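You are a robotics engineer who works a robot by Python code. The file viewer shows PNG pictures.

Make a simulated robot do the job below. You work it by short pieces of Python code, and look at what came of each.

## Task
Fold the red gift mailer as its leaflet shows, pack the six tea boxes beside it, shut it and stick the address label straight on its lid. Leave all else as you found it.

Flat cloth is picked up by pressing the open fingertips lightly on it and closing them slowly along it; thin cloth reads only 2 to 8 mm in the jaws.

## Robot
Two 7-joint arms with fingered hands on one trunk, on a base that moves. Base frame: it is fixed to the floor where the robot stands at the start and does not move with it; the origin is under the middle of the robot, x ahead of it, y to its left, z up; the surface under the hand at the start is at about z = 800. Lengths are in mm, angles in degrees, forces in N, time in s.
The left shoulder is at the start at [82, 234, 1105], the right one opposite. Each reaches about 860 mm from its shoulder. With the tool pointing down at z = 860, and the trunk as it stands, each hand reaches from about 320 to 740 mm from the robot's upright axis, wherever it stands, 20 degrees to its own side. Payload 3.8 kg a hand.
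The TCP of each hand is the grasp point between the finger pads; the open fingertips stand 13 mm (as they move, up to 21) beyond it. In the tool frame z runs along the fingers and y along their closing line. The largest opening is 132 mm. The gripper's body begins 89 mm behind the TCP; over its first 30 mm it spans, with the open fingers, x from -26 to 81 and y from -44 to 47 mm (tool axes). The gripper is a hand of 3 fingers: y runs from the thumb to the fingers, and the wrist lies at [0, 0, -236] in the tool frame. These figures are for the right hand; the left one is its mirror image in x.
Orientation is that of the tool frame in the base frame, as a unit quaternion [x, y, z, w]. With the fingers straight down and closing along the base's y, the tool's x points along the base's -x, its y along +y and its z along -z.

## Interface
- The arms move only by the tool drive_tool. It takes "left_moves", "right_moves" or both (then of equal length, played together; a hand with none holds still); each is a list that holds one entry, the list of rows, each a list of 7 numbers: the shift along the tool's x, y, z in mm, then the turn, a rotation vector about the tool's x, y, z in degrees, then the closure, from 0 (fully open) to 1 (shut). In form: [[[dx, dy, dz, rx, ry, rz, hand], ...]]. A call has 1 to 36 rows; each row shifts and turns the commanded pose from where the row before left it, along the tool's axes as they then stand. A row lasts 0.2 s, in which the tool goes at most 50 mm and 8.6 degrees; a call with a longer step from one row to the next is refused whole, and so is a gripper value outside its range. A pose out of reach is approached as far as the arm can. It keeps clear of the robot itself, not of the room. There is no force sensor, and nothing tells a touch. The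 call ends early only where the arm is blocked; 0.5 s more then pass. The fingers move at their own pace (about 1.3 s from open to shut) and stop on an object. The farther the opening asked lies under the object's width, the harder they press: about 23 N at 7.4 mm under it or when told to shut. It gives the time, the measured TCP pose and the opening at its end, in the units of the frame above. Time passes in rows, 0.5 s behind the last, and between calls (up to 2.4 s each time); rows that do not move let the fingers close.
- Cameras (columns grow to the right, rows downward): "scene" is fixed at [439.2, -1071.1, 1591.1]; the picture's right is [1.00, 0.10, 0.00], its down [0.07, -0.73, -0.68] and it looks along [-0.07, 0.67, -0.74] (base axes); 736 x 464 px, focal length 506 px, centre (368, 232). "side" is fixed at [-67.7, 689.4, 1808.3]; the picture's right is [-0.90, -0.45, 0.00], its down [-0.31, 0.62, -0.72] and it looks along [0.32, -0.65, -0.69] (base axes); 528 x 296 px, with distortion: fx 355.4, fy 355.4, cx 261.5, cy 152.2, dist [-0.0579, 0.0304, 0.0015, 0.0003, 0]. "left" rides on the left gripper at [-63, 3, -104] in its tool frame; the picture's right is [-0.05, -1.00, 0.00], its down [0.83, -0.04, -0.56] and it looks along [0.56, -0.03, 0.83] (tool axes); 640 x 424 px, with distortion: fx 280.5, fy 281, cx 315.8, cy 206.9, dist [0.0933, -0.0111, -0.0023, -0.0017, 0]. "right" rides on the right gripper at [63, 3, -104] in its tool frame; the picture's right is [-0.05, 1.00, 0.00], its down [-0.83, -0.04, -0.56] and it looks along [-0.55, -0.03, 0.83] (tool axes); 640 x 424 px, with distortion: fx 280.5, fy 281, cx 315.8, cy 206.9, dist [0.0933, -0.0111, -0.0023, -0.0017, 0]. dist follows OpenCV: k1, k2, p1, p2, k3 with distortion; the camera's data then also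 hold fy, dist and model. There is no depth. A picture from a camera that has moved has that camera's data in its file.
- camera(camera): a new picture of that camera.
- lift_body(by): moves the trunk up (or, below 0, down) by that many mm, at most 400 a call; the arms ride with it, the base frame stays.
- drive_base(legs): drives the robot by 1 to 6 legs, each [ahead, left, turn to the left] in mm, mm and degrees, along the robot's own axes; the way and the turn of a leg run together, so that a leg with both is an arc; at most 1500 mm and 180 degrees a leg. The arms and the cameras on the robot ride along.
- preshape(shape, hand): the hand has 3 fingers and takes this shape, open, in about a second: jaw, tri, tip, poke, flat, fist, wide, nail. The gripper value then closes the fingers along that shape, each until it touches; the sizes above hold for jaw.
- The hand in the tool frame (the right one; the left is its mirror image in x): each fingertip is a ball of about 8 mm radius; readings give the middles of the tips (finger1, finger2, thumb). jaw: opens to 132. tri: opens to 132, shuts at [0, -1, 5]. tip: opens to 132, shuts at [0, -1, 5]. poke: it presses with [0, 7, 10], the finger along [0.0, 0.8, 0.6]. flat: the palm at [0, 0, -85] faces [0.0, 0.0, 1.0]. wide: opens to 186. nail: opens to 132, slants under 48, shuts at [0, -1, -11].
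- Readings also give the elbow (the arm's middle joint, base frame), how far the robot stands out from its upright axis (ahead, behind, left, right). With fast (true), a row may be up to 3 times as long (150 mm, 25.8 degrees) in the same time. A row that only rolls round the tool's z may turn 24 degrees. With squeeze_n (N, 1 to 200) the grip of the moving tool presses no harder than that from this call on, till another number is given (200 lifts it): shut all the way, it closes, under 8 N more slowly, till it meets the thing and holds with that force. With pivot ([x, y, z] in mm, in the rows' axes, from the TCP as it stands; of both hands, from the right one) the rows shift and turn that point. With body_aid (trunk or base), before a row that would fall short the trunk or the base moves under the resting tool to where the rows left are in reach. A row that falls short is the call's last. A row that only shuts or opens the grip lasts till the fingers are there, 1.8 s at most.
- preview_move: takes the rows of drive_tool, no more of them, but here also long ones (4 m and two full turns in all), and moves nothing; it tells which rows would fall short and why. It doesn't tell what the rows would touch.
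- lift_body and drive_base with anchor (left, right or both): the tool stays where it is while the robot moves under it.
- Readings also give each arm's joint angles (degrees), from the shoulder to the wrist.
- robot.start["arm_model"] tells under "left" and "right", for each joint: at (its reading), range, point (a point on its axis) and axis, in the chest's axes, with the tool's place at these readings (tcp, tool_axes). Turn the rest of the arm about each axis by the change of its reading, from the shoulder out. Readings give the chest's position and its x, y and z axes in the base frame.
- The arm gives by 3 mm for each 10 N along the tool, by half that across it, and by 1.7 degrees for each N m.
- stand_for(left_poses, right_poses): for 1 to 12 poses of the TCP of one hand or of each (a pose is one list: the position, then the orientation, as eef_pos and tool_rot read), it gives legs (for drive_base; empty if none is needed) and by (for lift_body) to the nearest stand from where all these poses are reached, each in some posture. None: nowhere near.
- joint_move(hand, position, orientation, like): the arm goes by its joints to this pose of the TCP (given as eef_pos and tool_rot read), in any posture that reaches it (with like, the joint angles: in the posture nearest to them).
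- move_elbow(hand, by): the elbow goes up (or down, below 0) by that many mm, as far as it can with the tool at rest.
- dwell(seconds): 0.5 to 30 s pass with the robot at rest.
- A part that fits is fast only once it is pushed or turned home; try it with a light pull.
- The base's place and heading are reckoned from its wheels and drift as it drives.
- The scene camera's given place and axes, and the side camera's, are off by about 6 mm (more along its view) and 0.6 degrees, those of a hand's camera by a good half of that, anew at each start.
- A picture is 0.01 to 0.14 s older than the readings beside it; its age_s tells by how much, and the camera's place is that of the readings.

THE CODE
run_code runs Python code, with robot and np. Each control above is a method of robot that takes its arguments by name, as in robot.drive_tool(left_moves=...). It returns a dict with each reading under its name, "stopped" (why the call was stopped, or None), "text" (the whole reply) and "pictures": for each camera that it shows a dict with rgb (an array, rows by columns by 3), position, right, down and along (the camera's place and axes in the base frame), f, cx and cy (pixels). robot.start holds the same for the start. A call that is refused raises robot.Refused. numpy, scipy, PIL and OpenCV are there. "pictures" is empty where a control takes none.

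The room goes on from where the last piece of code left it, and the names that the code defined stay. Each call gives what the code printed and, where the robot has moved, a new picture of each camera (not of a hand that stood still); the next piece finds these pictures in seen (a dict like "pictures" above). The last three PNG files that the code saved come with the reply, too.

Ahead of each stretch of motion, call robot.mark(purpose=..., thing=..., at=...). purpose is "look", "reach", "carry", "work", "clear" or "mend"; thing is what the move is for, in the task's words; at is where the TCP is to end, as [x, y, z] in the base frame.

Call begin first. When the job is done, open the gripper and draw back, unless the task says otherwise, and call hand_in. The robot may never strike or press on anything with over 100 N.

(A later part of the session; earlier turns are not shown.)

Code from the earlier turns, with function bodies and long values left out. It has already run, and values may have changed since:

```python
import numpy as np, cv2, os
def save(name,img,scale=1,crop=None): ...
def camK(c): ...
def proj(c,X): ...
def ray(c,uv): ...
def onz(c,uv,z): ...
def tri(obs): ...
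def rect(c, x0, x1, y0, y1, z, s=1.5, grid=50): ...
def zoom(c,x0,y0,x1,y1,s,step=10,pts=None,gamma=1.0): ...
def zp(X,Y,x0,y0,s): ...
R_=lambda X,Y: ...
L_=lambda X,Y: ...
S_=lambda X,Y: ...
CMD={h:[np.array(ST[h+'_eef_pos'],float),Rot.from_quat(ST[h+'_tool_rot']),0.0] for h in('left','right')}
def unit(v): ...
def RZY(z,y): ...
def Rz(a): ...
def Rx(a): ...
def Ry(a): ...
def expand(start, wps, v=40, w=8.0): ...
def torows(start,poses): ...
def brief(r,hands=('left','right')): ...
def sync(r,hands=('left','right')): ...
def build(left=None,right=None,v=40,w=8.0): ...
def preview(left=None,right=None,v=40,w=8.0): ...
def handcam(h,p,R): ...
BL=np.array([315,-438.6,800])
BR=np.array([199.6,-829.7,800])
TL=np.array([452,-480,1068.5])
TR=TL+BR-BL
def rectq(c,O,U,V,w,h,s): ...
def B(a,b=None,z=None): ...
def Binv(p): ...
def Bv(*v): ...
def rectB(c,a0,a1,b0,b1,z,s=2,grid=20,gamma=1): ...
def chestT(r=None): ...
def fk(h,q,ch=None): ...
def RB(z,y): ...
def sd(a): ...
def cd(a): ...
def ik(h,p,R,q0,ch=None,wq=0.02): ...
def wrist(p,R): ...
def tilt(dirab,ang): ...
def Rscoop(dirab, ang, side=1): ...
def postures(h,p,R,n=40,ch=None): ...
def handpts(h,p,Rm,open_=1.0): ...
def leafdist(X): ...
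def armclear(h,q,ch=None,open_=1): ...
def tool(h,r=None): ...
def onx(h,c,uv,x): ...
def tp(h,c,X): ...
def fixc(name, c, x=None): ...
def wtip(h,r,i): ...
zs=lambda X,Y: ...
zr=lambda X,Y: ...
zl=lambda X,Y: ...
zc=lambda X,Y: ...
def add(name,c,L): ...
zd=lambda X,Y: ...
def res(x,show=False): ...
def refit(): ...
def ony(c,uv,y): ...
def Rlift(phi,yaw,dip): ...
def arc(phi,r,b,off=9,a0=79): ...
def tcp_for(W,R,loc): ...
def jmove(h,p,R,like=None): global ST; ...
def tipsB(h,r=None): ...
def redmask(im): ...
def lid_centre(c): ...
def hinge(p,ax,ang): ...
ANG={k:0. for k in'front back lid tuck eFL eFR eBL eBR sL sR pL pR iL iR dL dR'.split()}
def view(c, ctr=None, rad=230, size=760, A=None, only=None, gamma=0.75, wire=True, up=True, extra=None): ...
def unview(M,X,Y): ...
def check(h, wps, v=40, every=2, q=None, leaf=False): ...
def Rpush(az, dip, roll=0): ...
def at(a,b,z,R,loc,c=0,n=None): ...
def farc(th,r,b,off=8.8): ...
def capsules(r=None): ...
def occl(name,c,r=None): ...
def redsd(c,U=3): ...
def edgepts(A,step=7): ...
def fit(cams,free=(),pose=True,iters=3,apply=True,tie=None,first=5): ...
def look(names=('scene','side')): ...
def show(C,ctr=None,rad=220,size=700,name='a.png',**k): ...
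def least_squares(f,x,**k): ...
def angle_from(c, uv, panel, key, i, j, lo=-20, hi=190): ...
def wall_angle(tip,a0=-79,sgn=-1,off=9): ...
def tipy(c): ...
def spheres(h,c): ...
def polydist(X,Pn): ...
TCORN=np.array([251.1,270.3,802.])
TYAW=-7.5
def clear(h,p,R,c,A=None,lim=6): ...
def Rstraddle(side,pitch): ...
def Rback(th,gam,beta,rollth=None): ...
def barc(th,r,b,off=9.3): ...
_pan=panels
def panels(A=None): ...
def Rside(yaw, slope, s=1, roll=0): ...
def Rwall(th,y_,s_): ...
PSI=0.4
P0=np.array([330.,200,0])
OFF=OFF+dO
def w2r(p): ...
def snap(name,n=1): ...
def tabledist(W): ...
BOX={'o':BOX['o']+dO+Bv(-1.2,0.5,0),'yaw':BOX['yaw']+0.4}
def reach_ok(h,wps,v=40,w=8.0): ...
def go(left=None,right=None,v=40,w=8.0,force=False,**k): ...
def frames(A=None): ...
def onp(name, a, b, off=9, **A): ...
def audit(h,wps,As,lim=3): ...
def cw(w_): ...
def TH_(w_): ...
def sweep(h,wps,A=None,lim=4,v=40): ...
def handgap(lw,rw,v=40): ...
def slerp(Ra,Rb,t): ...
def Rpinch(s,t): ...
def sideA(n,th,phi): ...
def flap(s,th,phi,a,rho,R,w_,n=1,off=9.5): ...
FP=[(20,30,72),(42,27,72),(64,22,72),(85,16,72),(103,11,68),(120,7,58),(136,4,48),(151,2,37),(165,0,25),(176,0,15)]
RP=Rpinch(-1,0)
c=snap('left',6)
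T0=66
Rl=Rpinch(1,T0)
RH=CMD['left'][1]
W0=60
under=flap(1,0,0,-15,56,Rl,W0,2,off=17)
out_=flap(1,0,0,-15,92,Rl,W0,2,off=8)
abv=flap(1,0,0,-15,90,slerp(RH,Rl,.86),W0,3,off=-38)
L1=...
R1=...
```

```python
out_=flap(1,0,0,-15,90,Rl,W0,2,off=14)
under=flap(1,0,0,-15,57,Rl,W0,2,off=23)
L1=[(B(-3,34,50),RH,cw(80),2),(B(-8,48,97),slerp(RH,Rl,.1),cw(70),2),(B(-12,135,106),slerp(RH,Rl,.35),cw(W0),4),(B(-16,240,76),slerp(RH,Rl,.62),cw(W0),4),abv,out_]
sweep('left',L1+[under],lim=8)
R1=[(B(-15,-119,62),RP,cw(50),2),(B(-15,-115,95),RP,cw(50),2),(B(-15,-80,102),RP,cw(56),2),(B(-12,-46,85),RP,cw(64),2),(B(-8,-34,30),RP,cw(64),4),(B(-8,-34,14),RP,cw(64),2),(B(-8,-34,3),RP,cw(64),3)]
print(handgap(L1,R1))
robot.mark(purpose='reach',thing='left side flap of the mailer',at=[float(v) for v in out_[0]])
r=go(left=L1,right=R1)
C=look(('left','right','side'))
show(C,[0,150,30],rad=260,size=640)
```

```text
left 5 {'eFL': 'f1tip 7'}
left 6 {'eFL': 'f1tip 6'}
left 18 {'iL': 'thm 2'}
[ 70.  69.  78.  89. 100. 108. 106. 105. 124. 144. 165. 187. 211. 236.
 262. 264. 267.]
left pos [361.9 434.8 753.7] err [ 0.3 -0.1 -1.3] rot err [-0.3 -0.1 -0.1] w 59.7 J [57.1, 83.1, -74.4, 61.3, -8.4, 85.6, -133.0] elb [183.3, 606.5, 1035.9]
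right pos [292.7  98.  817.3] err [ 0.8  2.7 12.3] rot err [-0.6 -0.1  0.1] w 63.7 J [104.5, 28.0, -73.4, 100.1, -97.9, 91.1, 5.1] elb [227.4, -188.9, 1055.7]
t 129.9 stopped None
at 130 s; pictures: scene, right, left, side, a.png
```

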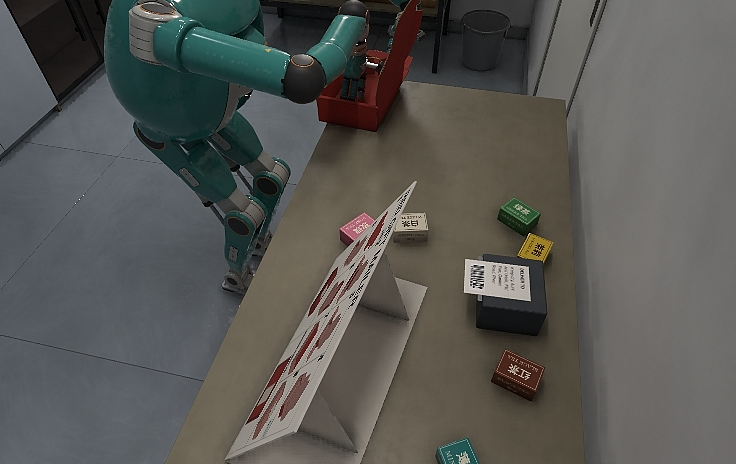

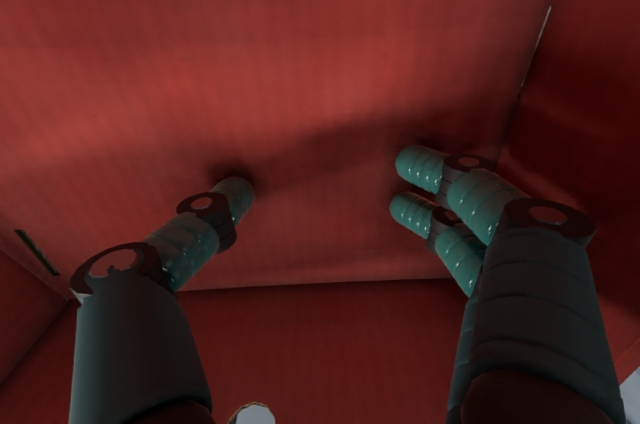

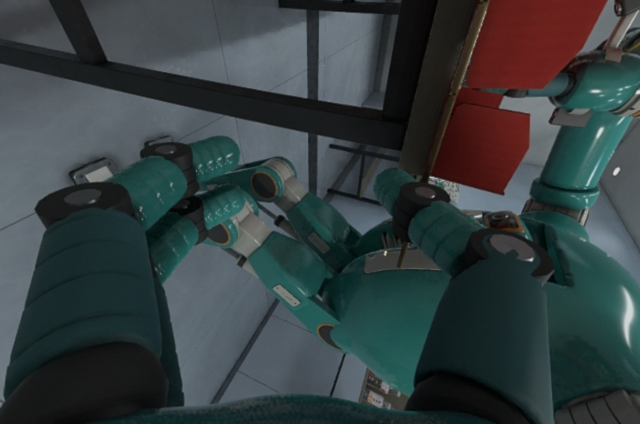

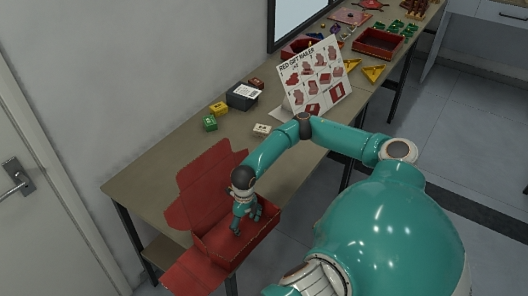

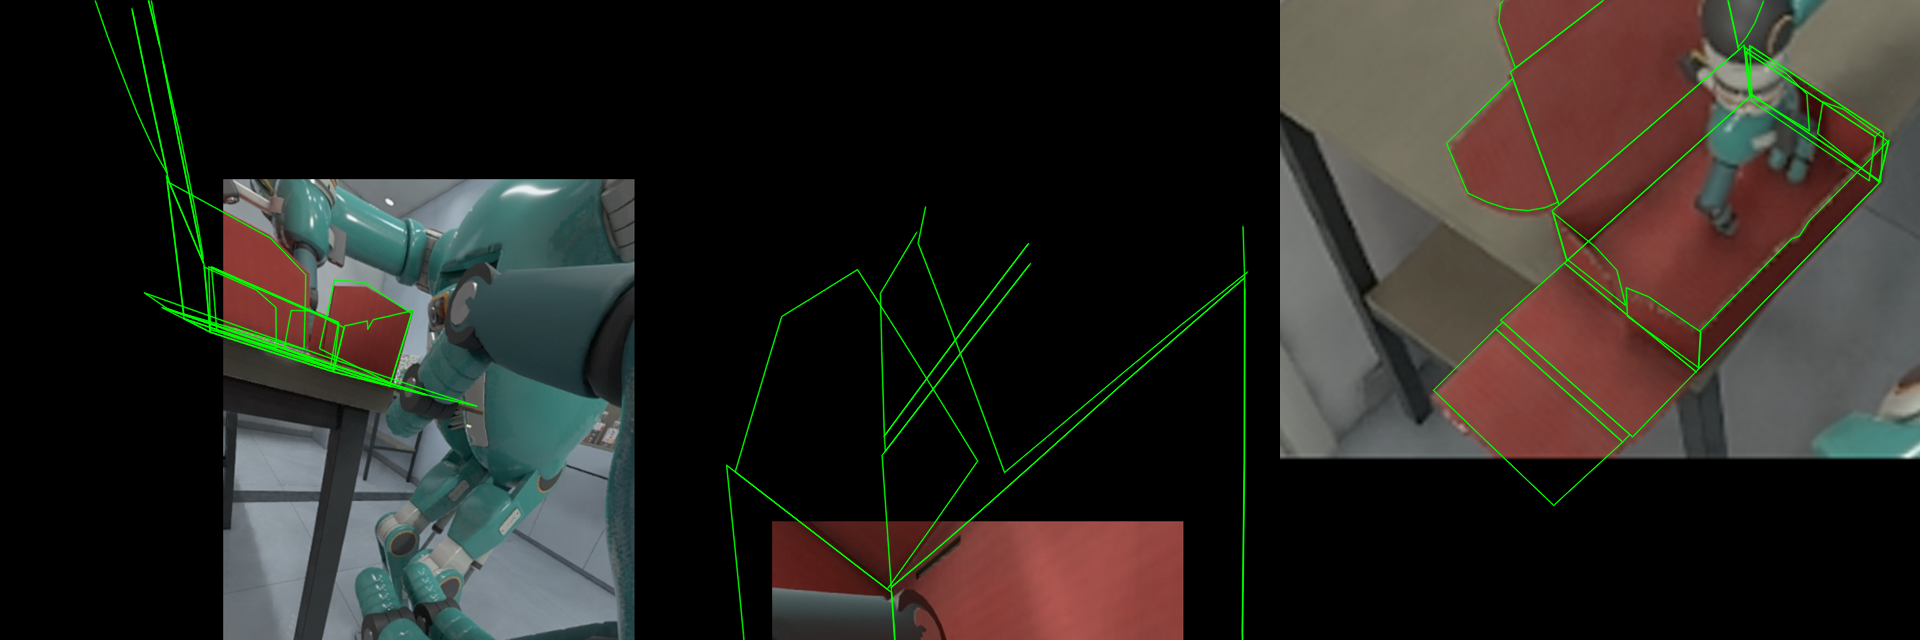

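```python
LL=[(0,66,23,60,2),(8,66,18,60,1),(18,64,13,62,1),(30,60,10.5,64,1),(45,53,9.5,67,2),(60,46,9.5,70,2),(72,40,9.5,72,2),(82,35,9.5,72,1),(90,32,9.5,72,2)]
L2=[flap(1,th,0,-15,57.5,Rpinch(1,t),w_,n,off=o) for th,t,o,w_,n in LL]
audit('left',L2,[sideA('L',x[0],0) for x in LL],lim=3)
q=check('left',L2)
L3=[flap(1,91,ph,-15,57,Rpinch(1,t),w_,2) for ph,t,w_ in FP]
audit('left',L3,[sideA('L',91,x[0]) for x in FP],lim=3)
print(handgap(L2+L3,[(None,None,None,1)]))
robot.mark(purpose='work',thing='left side wall of the mailer',at=[float(v) for v in L2[-1][0]])
r=go(left=L2)
ANG.update(sL=90)
C=look(('left','side','scene'))
show(C,[0,100,60],rad=200,size=640)
```

```text
{'sL': 0, 'pL': 0, 'iL': 0} {'iL': 'thm 2'}
{'sL': 8, 'pL': 0, 'iL': 0} {'iL': 'thd 1'}
{'sL': 18, 'pL': 0, 'iL': 0} {'iL': 'thd -1'}
{'sL': 30, 'pL': 0, 'iL': 0} {'iL': 'thd -1'}
{'sL': 45, 'pL': 0, 'iL': 0} {'iL': 'thd 0'}
{'sL': 60, 'pL': 0, 'iL': 0} {'iL': 'thtip 1'}
{'sL': 72, 'pL': 0, 'iL': 0} {'iL': 'thtip 1'}
{'sL': 82, 'pL': 0, 'iL': 0} {'iL': 'thtip 1'}
{'sL': 90, 'pL': 0, 'iL': 0} {'iL': 'thtip 1'}
0 [  57   84  -74   66   -8   82 -133] err 0.0 elb [ 178  609 1040] wr [406 630 847] 
2 [  58   88  -74   73   -8   78 -130] err 0.0 elb [ 173  615 1058] wr [402 615 867] 
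4 [  62   98  -72   87  -12   72 -121] err 0.0 elb [ 152  627 1115] wr [398 594 948] 
6 [  66  104  -69   97  -19   67 -111] err 0.0 elb [ 137  630 1147] wr [ 391  563 1005] 
8 [ 71 108 -66 105 -28  63 -97] err 0.0 elb [ 126  630 1166] wr [ 382  523 1053] 
10 [ 74 108 -62 112 -37  61 -84] err 0.0 elb [ 126  629 1173] wr [ 373  484 1087] 
12 [ 79 106 -59 118 -48  62 -68] err 0.0 elb [ 137  624 1170] wr [ 361  434 1115] 
13 [ 81 105 -58 119 -51  63 -63] err 0.0 elb [ 143  622 1167] wr [ 358  420 1121] 
{'sL': 91, 'pL': 10, 'iL': 10} {'iL': 'thtip 0'}
{'sL': 91, 'pL': 21, 'iL': 21} {'iL': 'thtip -0'}
{'sL': 91, 'pL': 32, 'iL': 32} {'iL': 'thtip -1'}
{'sL': 91, 'pL': 42, 'iL': 42} {'iL': 'thtip -1'}
{'sL': 91, 'pL': 52, 'iL': 52} {'iL': 'thtip -1'}
{'sL': 91, 'pL': 60, 'iL': 60} {'eFL': 'f2tip -0', 'iL': 'thtip -1'}
{'sL': 91, 'pL': 68, 'iL': 68} {'eFL': 'f2tip -2', 'sL': 'f1tip 2', 'iL': 'thtip -1'}
{'sL': 91, 'pL': 76, 'iL': 76} {'eFL': 'f1tip -3', 'sL': 'f2tip 1', 'iL': 'thtip -1'}
{'sL': 91, 'pL': 82, 'iL': 82} {'eFL': 'f1tip -3', 'sL': 'f2tip 1', 'iL': 'thtip -1'}
{'sL': 91, 'pL': 88, 'iL': 88} {'eFL': 'f1tip -3', 'sL': 'f1tip 1', 'iL': 'thtip -1'}
[251. 236. 234. 227. 216. 207. 199. 189. 179. 167. 154. 131. 122. 112.
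 100.  88.  78.  67.  58.  50.  45.  40.  36.  32.  31.  31.  33.  34.
  37.  39.  41.  42.  45.  48.]
left pos [330.9 297.2 922.7] err [ 0.2 -0.9  2.2] rot err [-0.4 -0.2 -0.2] w 72.7 J [78.5, 103.7, -57.4, 118.5, -51.0, 62.4, -64.2] elb [142.4, 621.6, 1165.8]
t 133.2 stopped None
at 133 s; pictures: scene, left, side, a.png
```

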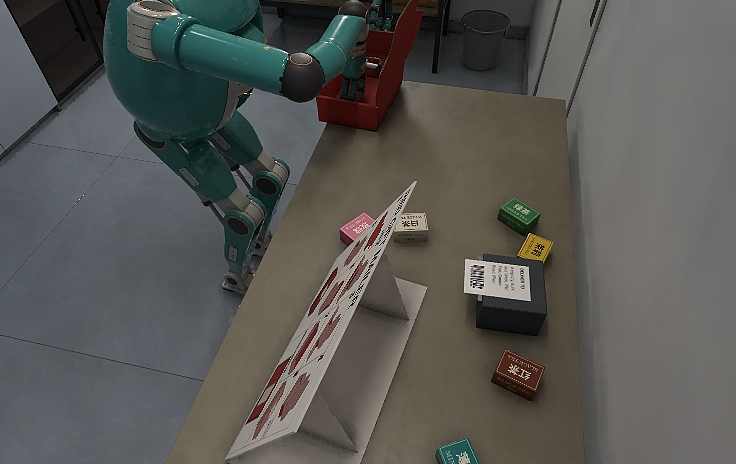

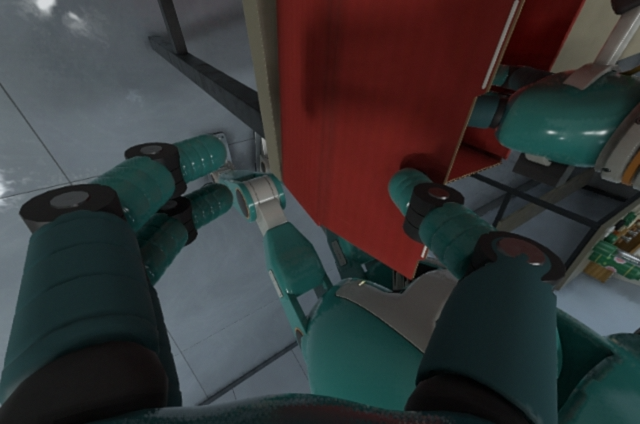

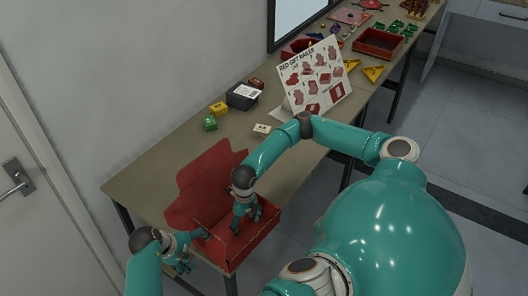

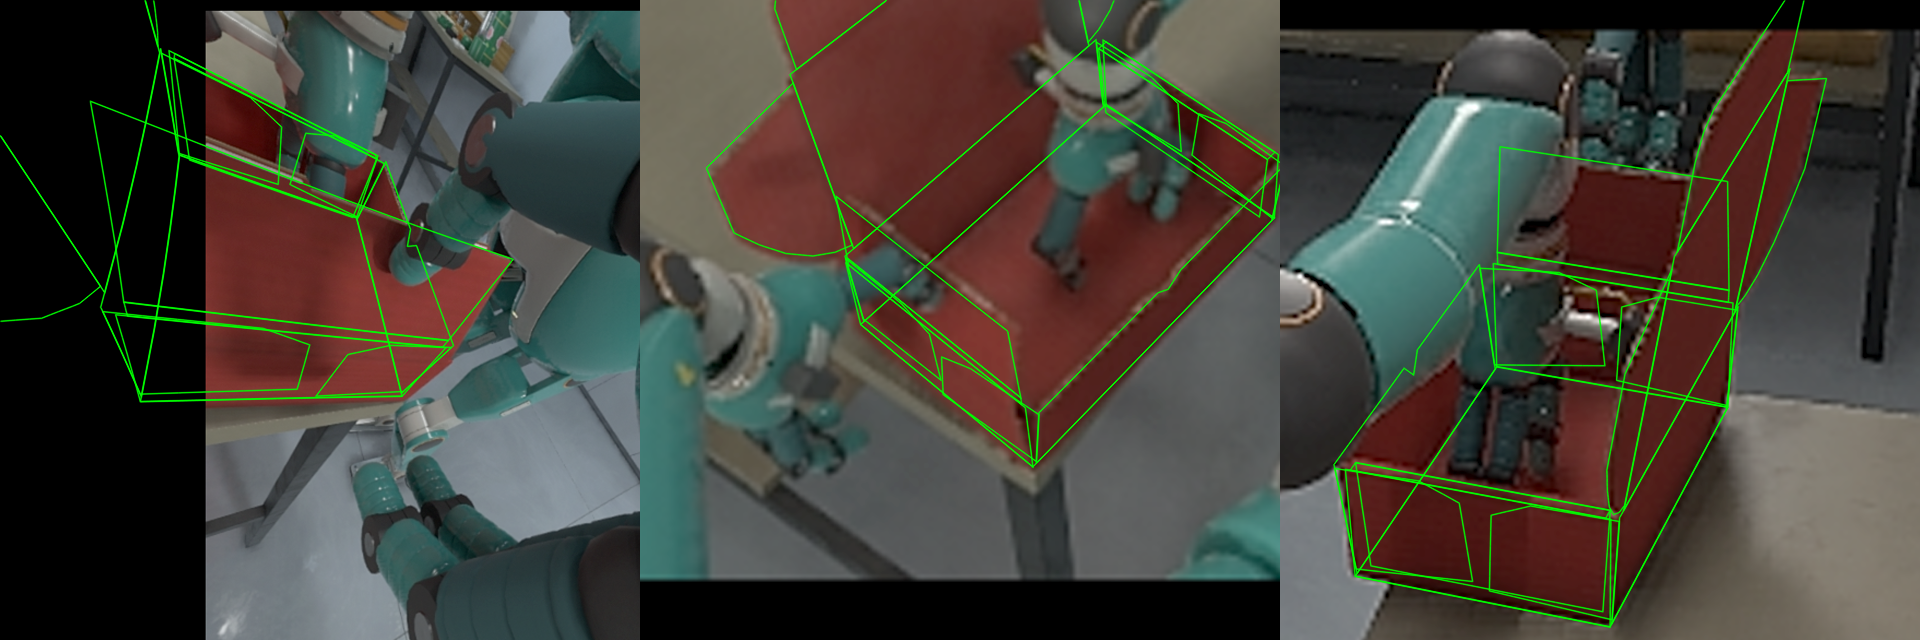

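```python
RL=Rpinch(1,0)
L4=L3+[(B(-15,120,24),RL,1,2),(B(-15,123,25),RL,1,2)]
robot.mark(purpose='work',thing='left inner flap of the mailer',at=[float(v) for v in L4[-1][0]])
r=go(left=L4,squeeze_n=200)
print(tipsB('left'))
ANG.update(pL=90,iL=90,eFL=90)
C=look(('left','right','side'))
save('a.png',np.hstack([C['left']['rgb'],C['right']['rgb']]))
save('b.png',zoom(C['right'],0,180,160,340,5,gamma=0.6))
```

```text
left pos [319.2 246.1 827.2] err [-0.6 -3.9  0.2] rot err [-0.5  0.1 -0.3] w 25.9 J [93.2, 76.6, -71.1, 127.0, -92.7, 81.6, -19.2] elb [263.5, 540.4, 1106.8]
t 138.4 stopped None
[[ -2.3 133.4  22. ]
 [-26.7 134.2  21.6]
 [-14.6  96.2  21.9]]
at 138 s; pictures: scene, left, side, a.png, b.png
```

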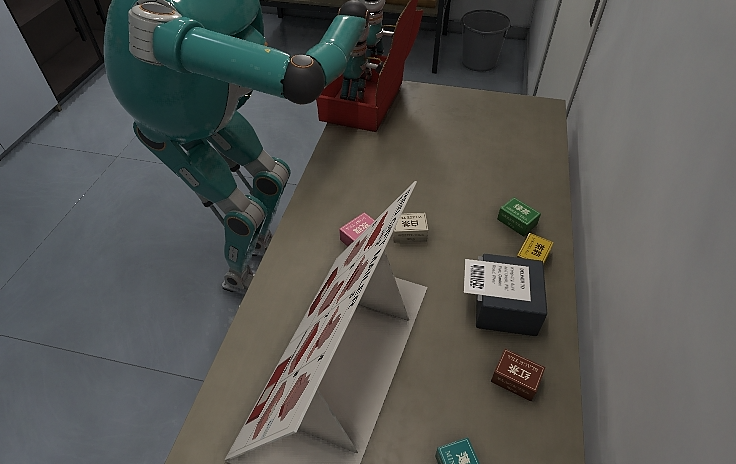

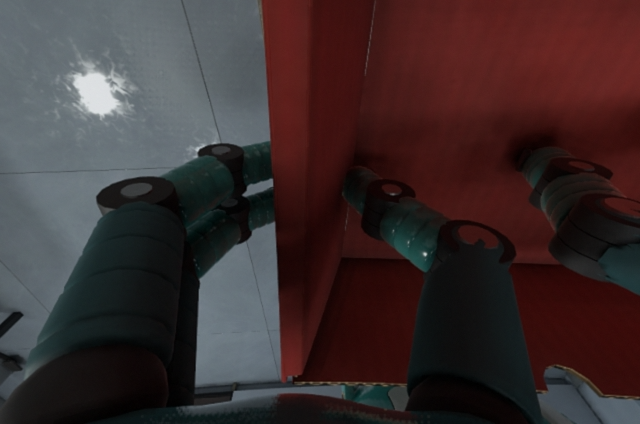

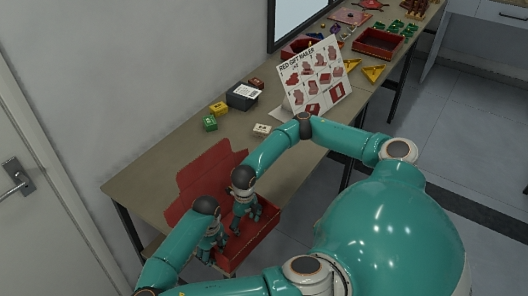

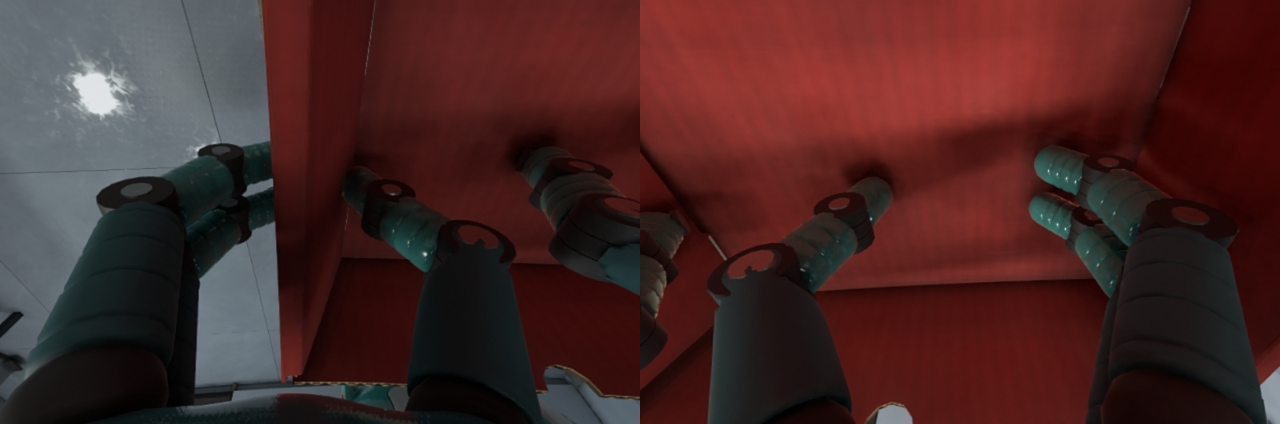

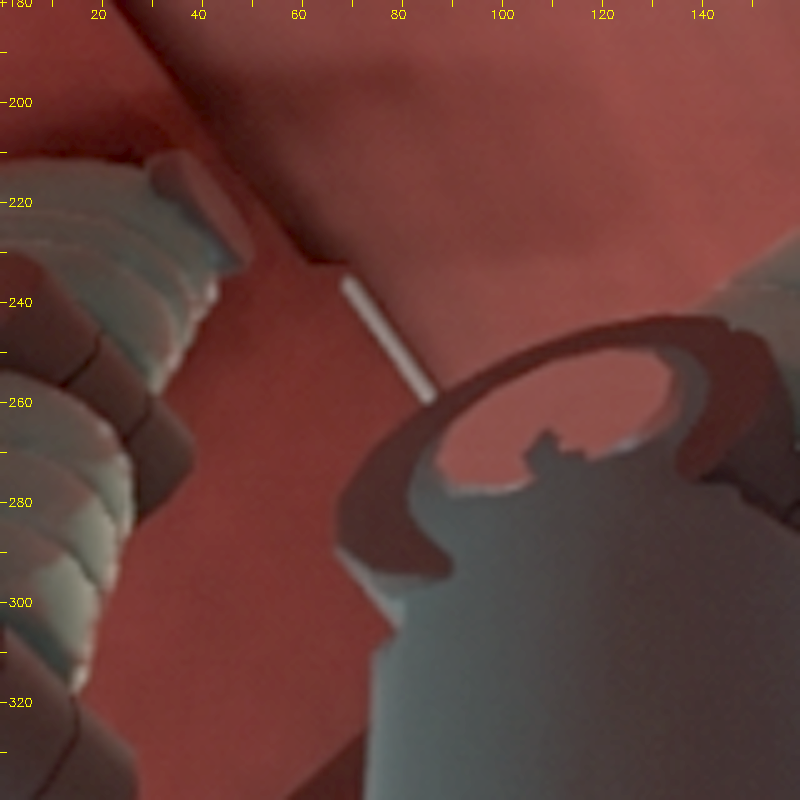

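```python
r=go(left=[(B(-15,124,27),RL,1,1),(B(-15,126,30),RL,1,3)],right=[(B(-8,-34,0),RP,None,1)])
print(tipsB('left'))
C=look(('left','right'))
save('a.png',np.hstack([C['left']['rgb'],C['right']['rgb']]))
save('b.png',zoom(C['right'],0,140,160,340,4,gamma=0.6))
```

```text
left pos [321.  252.2 828.1] err [ 0.6 -0.7 -3.9] rot err [ 0.   0.  -0.3] w 15.5 J [93.2, 77.5, -70.9, 127.1, -92.3, 81.9, -19.9] elb [256.9, 543.1, 1107.3]
right pos [293.1  97.1 815.6] err [ 1.2  1.8 13.6] rot err [-0.4 -0.3  0.1] w 64.3 J [104.2, 28.0, -73.3, 100.1, -98.1, 90.8, 5.1] elb [227.1, -193.8, 1052.7]
t 139.7 stopped None
[[ -3.4 134.1  23.6]
 [-25.8 134.7  23.3]
 [-13.8 114.3  23.5]]
at 140 s; pictures: scene, left, side, a.png, b.png
```

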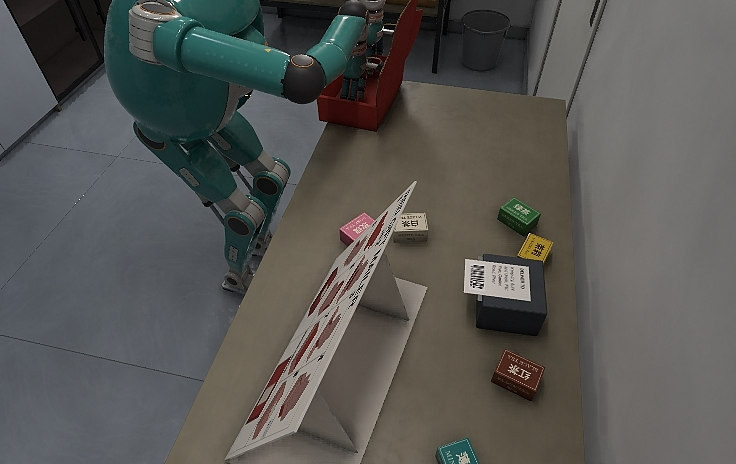

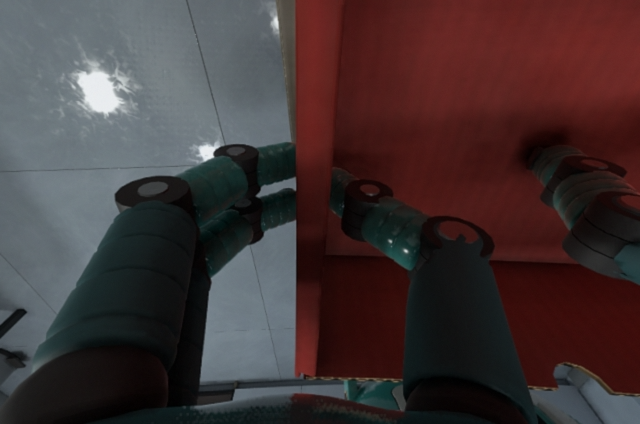

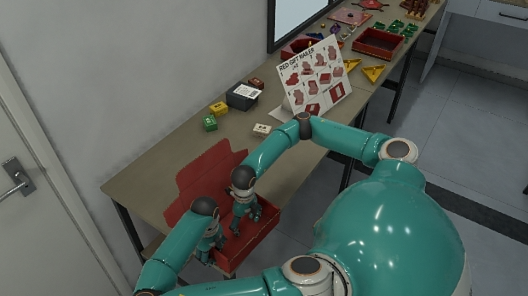

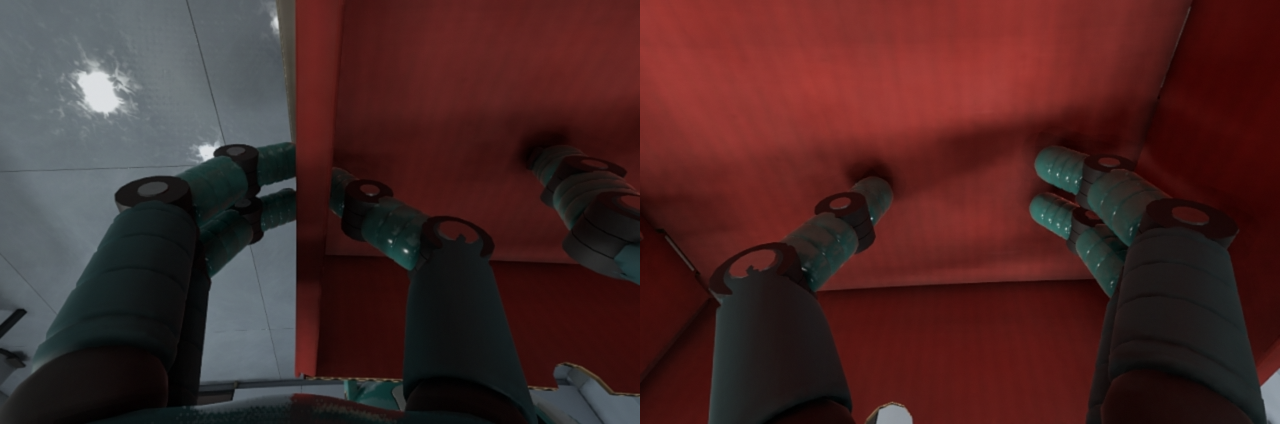

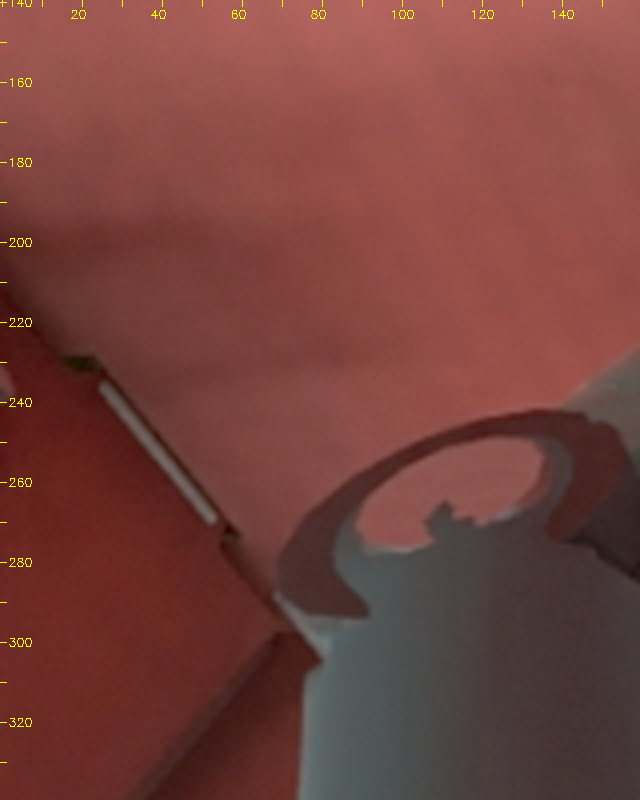

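```python
S=snap('scene',12); D=snap('side',12)
save('a.png',np.hstack([zoom(S,330,195,440,255,8,gamma=0.8),zoom(S,485,190,565,250+0,8,gamma=0.8)]))
save('b.png',np.hstack([zoom(S,455,225,565,345,7,gamma=0.7),zoom(S,425,344,565,464,7,gamma=0.7)]))
save('c.png',zoom(D,190,65,300,150,11,gamma=0.8))
P=_pan({k:0 for k in ANG})
print(P['dL'].round(1)); print(P['tuck'].round(1)); print(TCORN,TYAW,OFF,PSI,P0)
```

```text
[[155. 112.   1.]
 [158. 124.   1.]
 [166. 138.   1.]
 [181. 153.   1.]
 [200. 166.   1.]
 [220. 177.   1.]
 [277. 177.   1.]
 [300. 112.   1.]]
[[ 307. -107.    1.]
 [ 355. -107.    1.]
 [ 368. -101.    1.]
 [ 373.  -88.    1.]
 [ 373.   88.    1.]
 [ 368.  101.    1.]
 [ 355.  107.    1.]
 [ 307.  107.    1.]]
[251.1 270.3 802. ] -7.5 [ 2.3 -0.4  0. ] 0.4 [330. 200.   0.]
at 140 s; pictures: a.png, b.png, c.png
```

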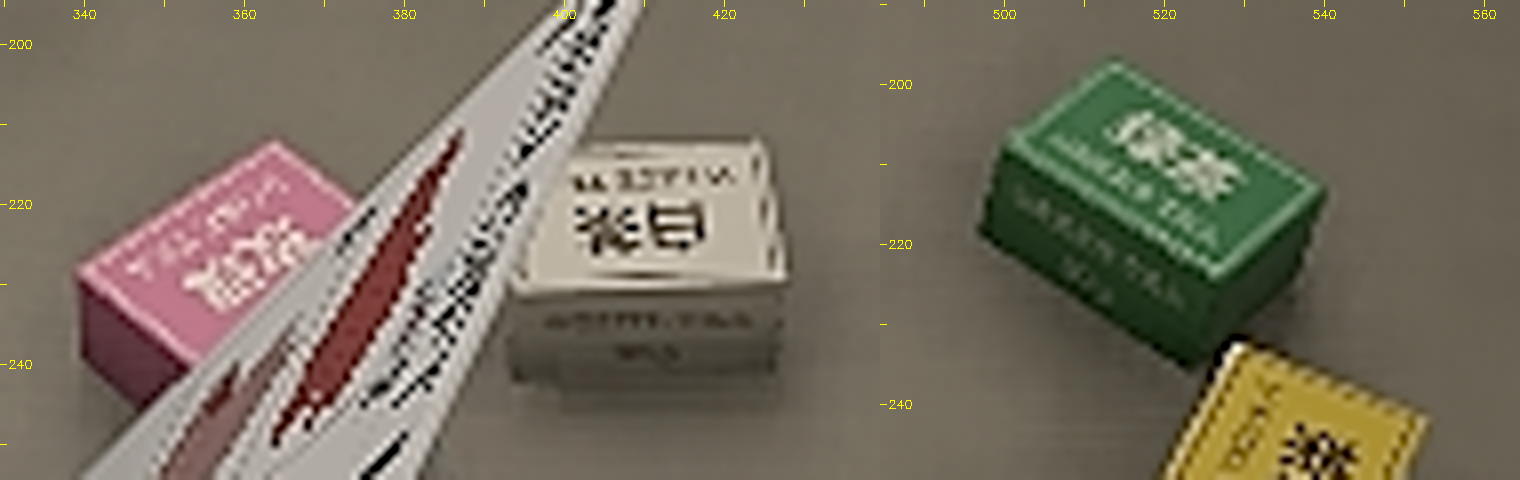

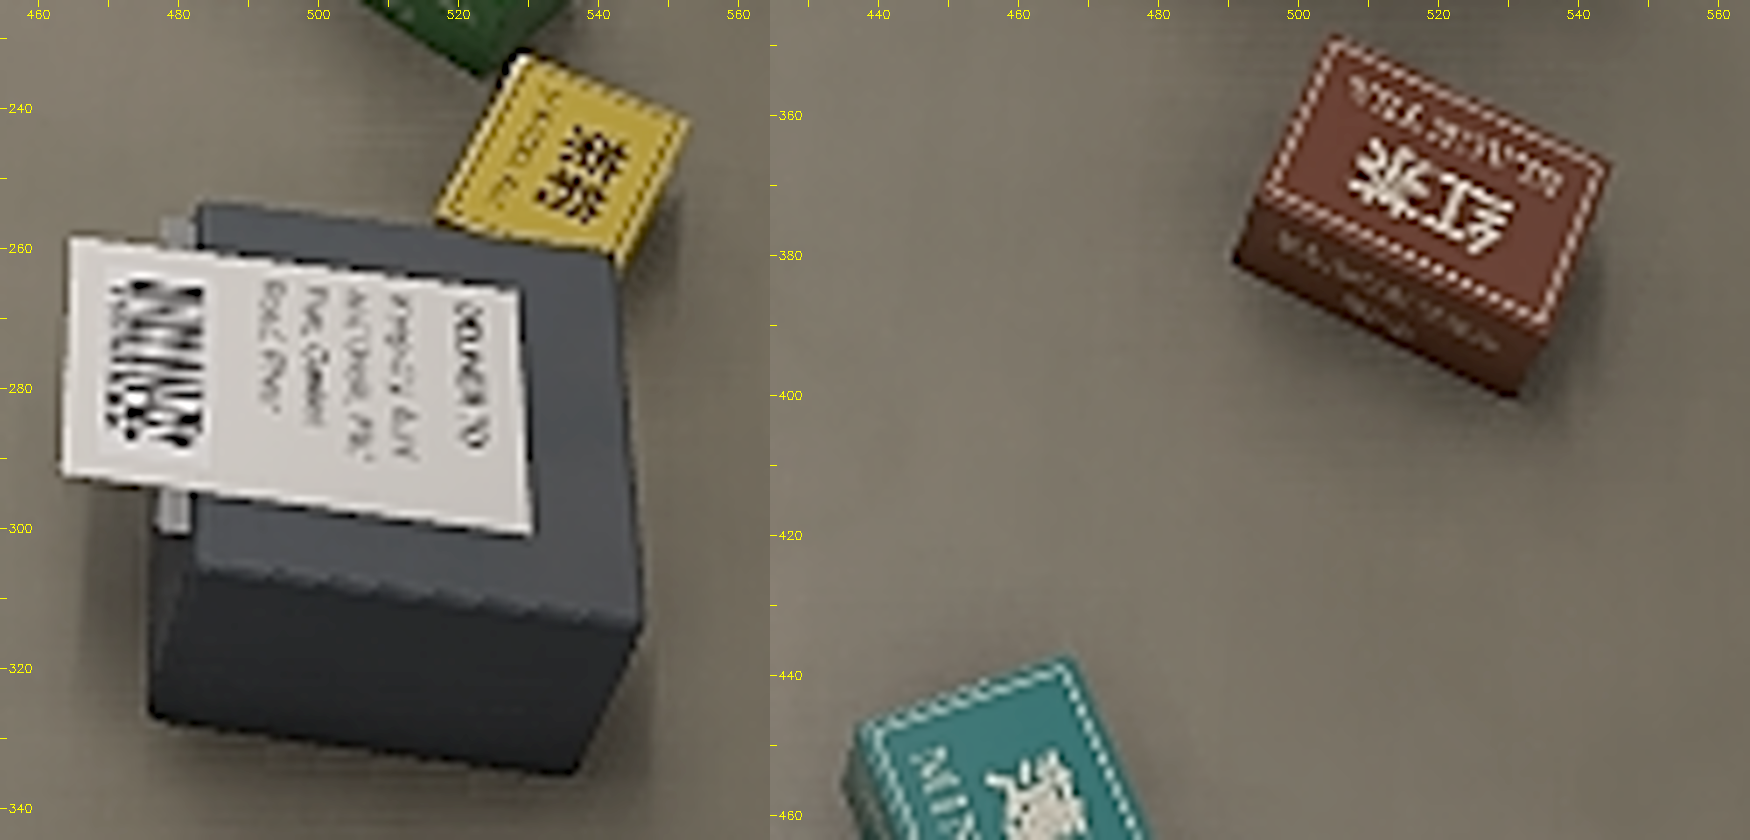

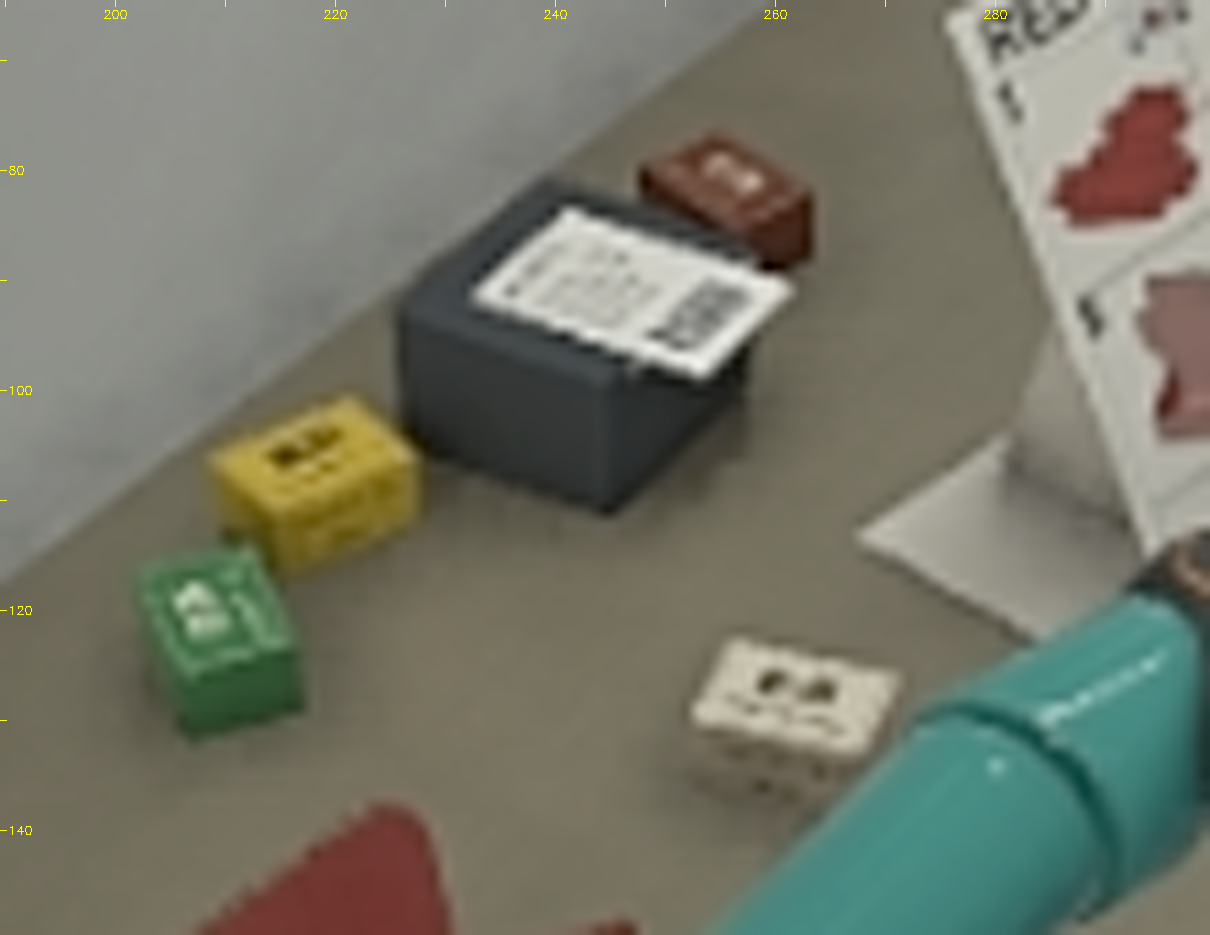

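```python
def zp(u,v,x0,y0,s,off=0): return np.array([x0+(u-off)/s-.5,y0+v/s-.5])
a1=lambda u,v:(S,zp(u,v,330,195,8)); a2=lambda u,v:(S,zp(u,v,485,190,8,880)); b1=lambda u,v:(S,zp(u,v,455,225,7)); b2=lambda u,v:(S,zp(u,v,425,344,7,770)); c1=lambda u,v:(D,zp(u,v,190,65,11))
obs={'rose':[(a1(76,272),1),(a1(277,138),1),(a1(82,362),0)],
'white':[(a1(765,139),1),(a1(788,280),1),(a1(512,295),1),(a1(776,372),0),(a1(511,382),0),(c1(732,634),1),(c1(903,668),1),(c1(862,757),1),(c1(690,718),1)],
'green':[(a2(1115,60),1),(a2(1329,188),1),(a2(1217,281),1),(a2(1002,143),1),(a2(978,232),0),(a2(1190,371),0),(c1(137,568),1),(c1(255,543),1),(c1(300,645),1),(c1(185,675),1),(c1(190,742),0),(c1(305,710),0)],
'yellow':[(b1(520,48),1),(b1(693,120),1),(b1(434,214),1),(c1(207,461),1),(c1(350,395),1),(c1(421,452),1),(c1(275,517),1)],
'black':[(b2(1333,32),1),(b2(1614,163),1),(b2(1546,331),1),(b2(1260,195),1),(b2(1231,262),0),(b2(1516,402),0),(c1(718,133),1),(c1(812,192),1),(c1(640,175),1)],
'mint':[(b2(1071,653),1),(b2(856,724),1),(b2(840,775),0)]}
for n,o in obs.items(): print(n,[onz(c,uv,844 if t else 802)[:2].round().tolist() for (c,uv),t in o])
lab=[tri([b1(69,236),c1(702,382)]),tri([b1(520,291),c1(470,297)]),tri([b1(533,536),c1(570,205)]),tri([b1(61,474),c1(798,287)])]
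for l in lab: print(l[0].round(1),np.round(l[1],1))
print([onz(*b1(*p),802).round() for p in[(147,718),(578,777)]],onz(*c1(608,515),802).round(),tri([b1(200,200),c1(610,372)]),tri([b1(617,255),c1(398,312)]),tri([b1(644,625),c1(545,177)]))
```

```text
rose [[317.0, -393.0], [363.0, -341.0], [316.0, -387.0]]
white [[490.0, -329.0], [497.0, -379.0], [428.0, -390.0], [497.0, -373.0], [428.0, -383.0], [496.0, -369.0], [428.0, -380.0], [418.0, -326.0], [487.0, -316.0]]
green [[678.0, -266.0], [729.0, -309.0], [696.0, -346.0], [645.0, -301.0], [647.0, -293.0], [699.0, -339.0], [728.0, -297.0], [694.0, -332.0], [643.0, -285.0], [673.0, -249.0], [680.0, -256.0], [650.0, -294.0]]
yellow [[698.0, -364.0], [744.0, -387.0], [668.0, -429.0], [742.0, -370.0], [714.0, -437.0], [667.0, -416.0], [697.0, -350.0]]
black [[630.0, -635.0], [692.0, -662.0], [671.0, -705.0], [610.0, -679.0], [611.0, -675.0], [675.0, -703.0], [673.0, -691.0], [612.0, -666.0], [688.0, -643.0]]
mint [[564.0, -788.0], [519.0, -807.0], [519.0, -803.0]]
[ 563.9 -473.   875.9] [1.1 1.1]
[ 679.  -481.2  877. ] [0.9 0.9]
[ 674.  -559.2  878.9] [1.7 1.7]
[ 559.7 -551.   877.1] [1. 1.]
[array([ 590., -572.,  802.]), array([ 699., -579.,  802.])] [ 605. -461.  802.] (array([ 598.66796323, -458.98097786,  878.17270732]), [1.5122376783568072, 1.5122376783569487]) (array([ 705.53617186, -463.71863092,  872.63526253]), [0.5302411147440873, 0.5302411147439572]) (array([ 698.61137262, -579.67851667,  874.50391929]), [1.454525150383387, 1.4545251503834609])
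at 140 s; pictures: none, as the robot has not moved
```

```python
init={'rose':(361,-380,48),'white':(459,-350,9),'green':(687,-299,-41),'yellow':(705,-400,66),'black':(651,-668,-23),'mint':(556,-828,-67)}
names=list(init)
def tcorn(x,y,yaw,L,W,H,z0=802):
    return np.array([np.r_[x,y,z0]+Rz(yaw).apply([sx*L/2,sy*W/2,t*H]) for t in(0,1) for sx in(-1,1) for sy in(-1,1)])
def f(x):
    o=[]
    for i,n in enumerate(names):
        P=tcorn(*x[3+3*i:6+3*i],*x[:3]); P0_=tcorn(*init[n],69,50,38)
        for (c,uv),t in obs[n]:
            k=4*t+np.linalg.norm(proj(c,P0_[4*t:4*t+4])-uv,axis=1).argmin()
            o.append((proj(c,P[k])-uv)*(1 if c is S else 1.0))
    return np.concatenate(o)
s=least_squares(f,np.r_[69,50,38,np.array([init[n] for n in names]).ravel()],loss='soft_l1',f_scale=.5)
print(s.x[:3].round(1),np.abs(s.fun).mean())
TEA={n:s.x[3+3*i:6+3*i] for i,n in enumerate(names)}
TC=w2r(TCORN); TY=TYAW+PSI
def Tinv(p): return Rz(-TY).apply(np.array(p,float)-TC)
def Tw(u,v,z): return TC+Rz(TY).apply([u,v,z])
for n in names: print(n,TEA[n].round(1),Tinv(np.r_[TEA[n][:2],802]).round(),'yaw in table',round(TEA[n][2]-TY))
print('box',Tinv(BOX['o']).round(),BOX['yaw']-TY,'robot',Tinv([-121.4,124,0]).round())
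for n,p in dict(TL=TL,TR=TR,BL=BL,BR=BR).items(): print(n,Tinv(w2r(p)).round())
for l in lab: print('label',Tinv(l[0]).round())
print(Tinv([602,-460,802]).round(),Tinv([699,-579,802]).round())
print('stand base',[Tinv(onz(S,uv,803)).round() for uv in[(427,287),(359,463)]],Tinv(onz(*c1(860,538),803)).round())
print('table back',[Tinv(onz(S,uv,802)).round() for uv in[(565,100),(584,460)]],'front',[Tinv(onz(S,uv,802)).round() for uv in[(325,125),(165,463)]])
save('a.png',robot.start['pictures']['scene']['rgb'],2)
print({k:v for k,v in robot.start.items() if k in('stands out','chest position','trunk travel left (down, up)')})
```

```text
[69.3 49.3 34.8] 0.2686333658401467
rose [ 357.5 -376.8   48.6] [ 184. -628.    0.] yaw in table 56
white [ 459.2 -353.2    8.6] [ 282. -592.    0.] yaw in table 16
green [ 689.5 -297.6  -41.7] [ 503. -509.    0.] yaw in table -35
yellow [ 708.8 -400.9   64.9] [ 535. -609.    0.] yaw in table 72
black [ 652.8 -666.3  -24.1] [ 512. -879.    0.] yaw in table -17
mint [ 555.4 -826.2  -67.5] [  436. -1050.     0.] yaw in table -60
box [  72. -135.    0.] -5.658984663026432 robot [-353. -190. -802.]
TL [ 297. -718.  266.]
TR [  234. -1120.   266.]
BL [ 156. -694.   -2.]
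BR [   93. -1097.    -2.]
label [ 400. -698.   74.]
label [ 516. -692.   75.]
label [ 520. -770.   77.]
label [ 406. -776.   75.]
[ 437. -681.    0.] [ 548. -787.    0.]
stand base [array([ 340., -725.,    1.]), array([ 2.880e+02, -1.069e+03,  1.000e+00])] [ 342. -728.    1.]
table back [array([619.,  -7.,   0.]), array([ 617., -989.,    0.])] front [array([   1., -263.,    0.]), array([    4., -1134.,     0.])]
{'trunk travel left (down, up)': [-394.0, 87.0], 'stands out': [526.0, 280.0, 327.0, 616.0], 'chest position': [35.5, -0.8, 1096.1]}
at 140 s; pictures: a.png
```

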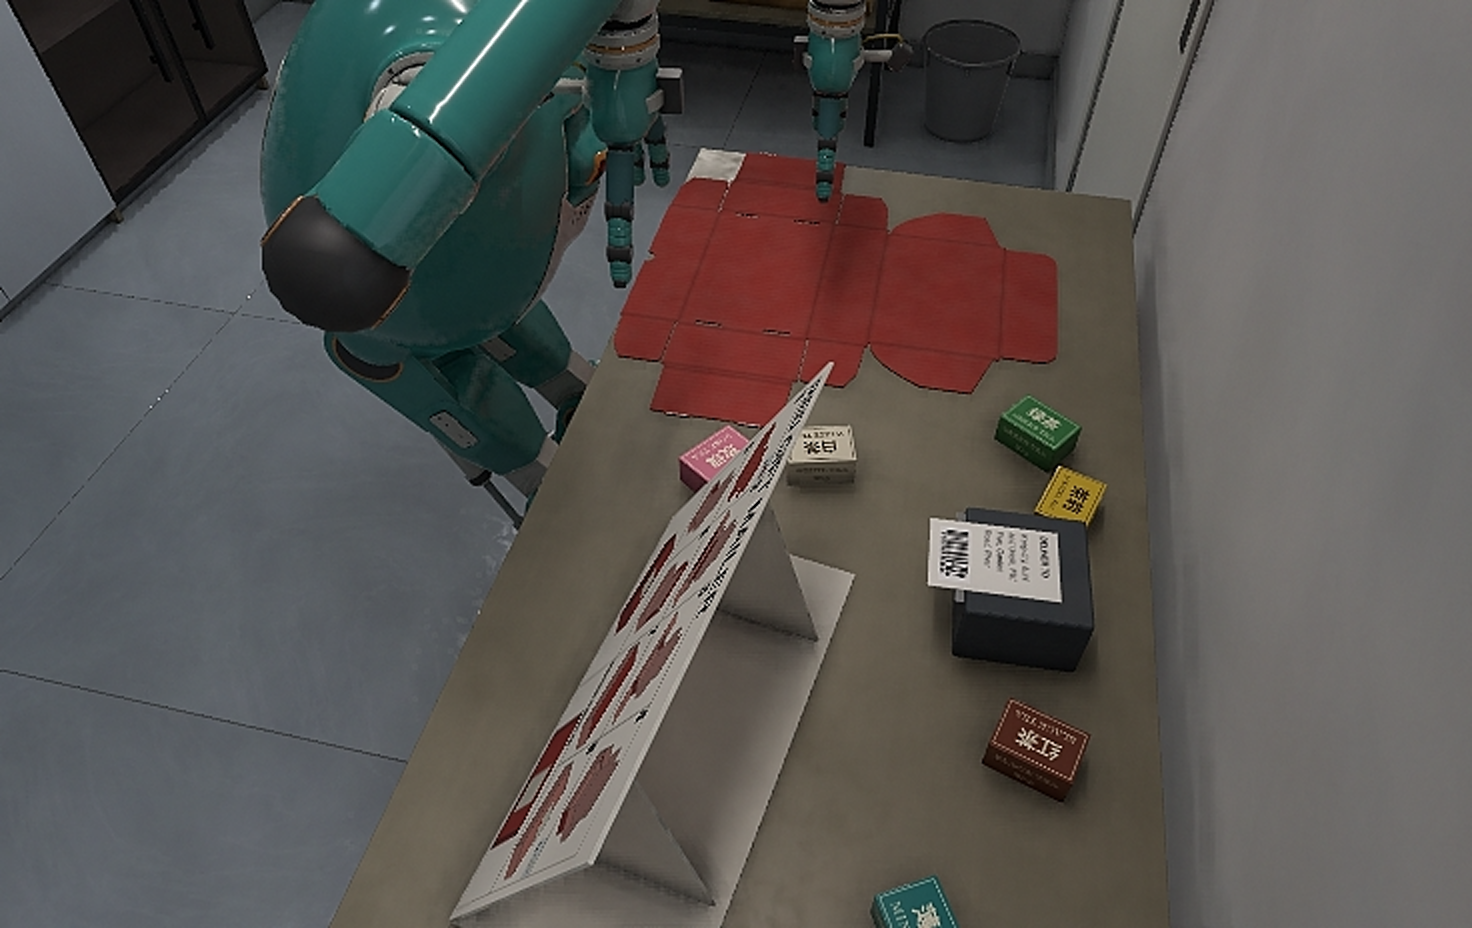

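```python
def camat(h,p,R,c0):
    p0,R0=tool(h); c=dict(c0); M=R*R0.inv()
    c['position']=p+M.apply(np.array(c0['position'])-p0)
    for k in('right','down','along'): c[k]=M.apply(c0[k])
    return c
cl=camat('left',np.array([361.9,434.8,753.7]),Rl,snap('left'))
RO=np.array([-121.4,124,0]); RHd=-11.7
def onlat(c,uv,lat):
    p,v=ray(c,uv); p=Rz(-RHd).apply(p-RO); v=Rz(-RHd).apply(v); return (p+v*(lat-p[1])/v[1]).round()
for uv in[(470,215),(440,215),(400,232),(370,245),(340,265),(320,295),(312,330)]: print('trunk',uv,onlat(cl,uv,30))
print('R knee',tri([(cl,(266,186)),(S,(238,222))]))
print('L thigh front',[onlat(cl,uv,110) for uv in[(262,225),(295,245),(330,272)]])
print('R thigh front',[onlat(cl,uv,-110) for uv in[(280,160),(312,195),(355,225)]])
S=snap('scene',6)
save('a.png',zoom(S,90,0,330,300,3.5,gamma=0.7))
for uv in[(150,141),(238,222),(190,177)]: print(uv,[onlat(S,uv,l) for l in(-130,-170,-210)])
```

```text
trunk (470, 215) [194.  30. 894.]
trunk (440, 215) [179.  30. 851.]
trunk (400, 232) [118.  30. 794.]
trunk (370, 245) [ 61.  30. 742.]
trunk (340, 265) [-29.  30. 682.]
trunk (320, 295) [-166.   30.  638.]
trunk (312, 330) [-341.   30.  622.]
R knee (array([-98.19731832,  13.65948286, 395.10487277]), [2.66562327744584, 2.66562327744581])
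L thigh front [array([ 94., 110., 521.]), array([ 68., 110., 600.]), array([ 26., 110., 682.])]
R thigh front [array([ 134., -110.,  442.]), array([  51., -110.,  541.]), array([  -8., -110.,  675.])]
(150, 141) [array([-156., -130.,  697.]), array([-114., -170.,  735.]), array([ -73., -210.,  774.])]
(238, 222) [array([  68., -130.,  426.]), array([ 100., -170.,  477.]), array([ 131., -210.,  527.])]
(190, 177) [array([ -58., -130.,  584.]), array([ -21., -170.,  628.]), array([  16., -210.,  671.])]
at 140 s; pictures: a.png
```

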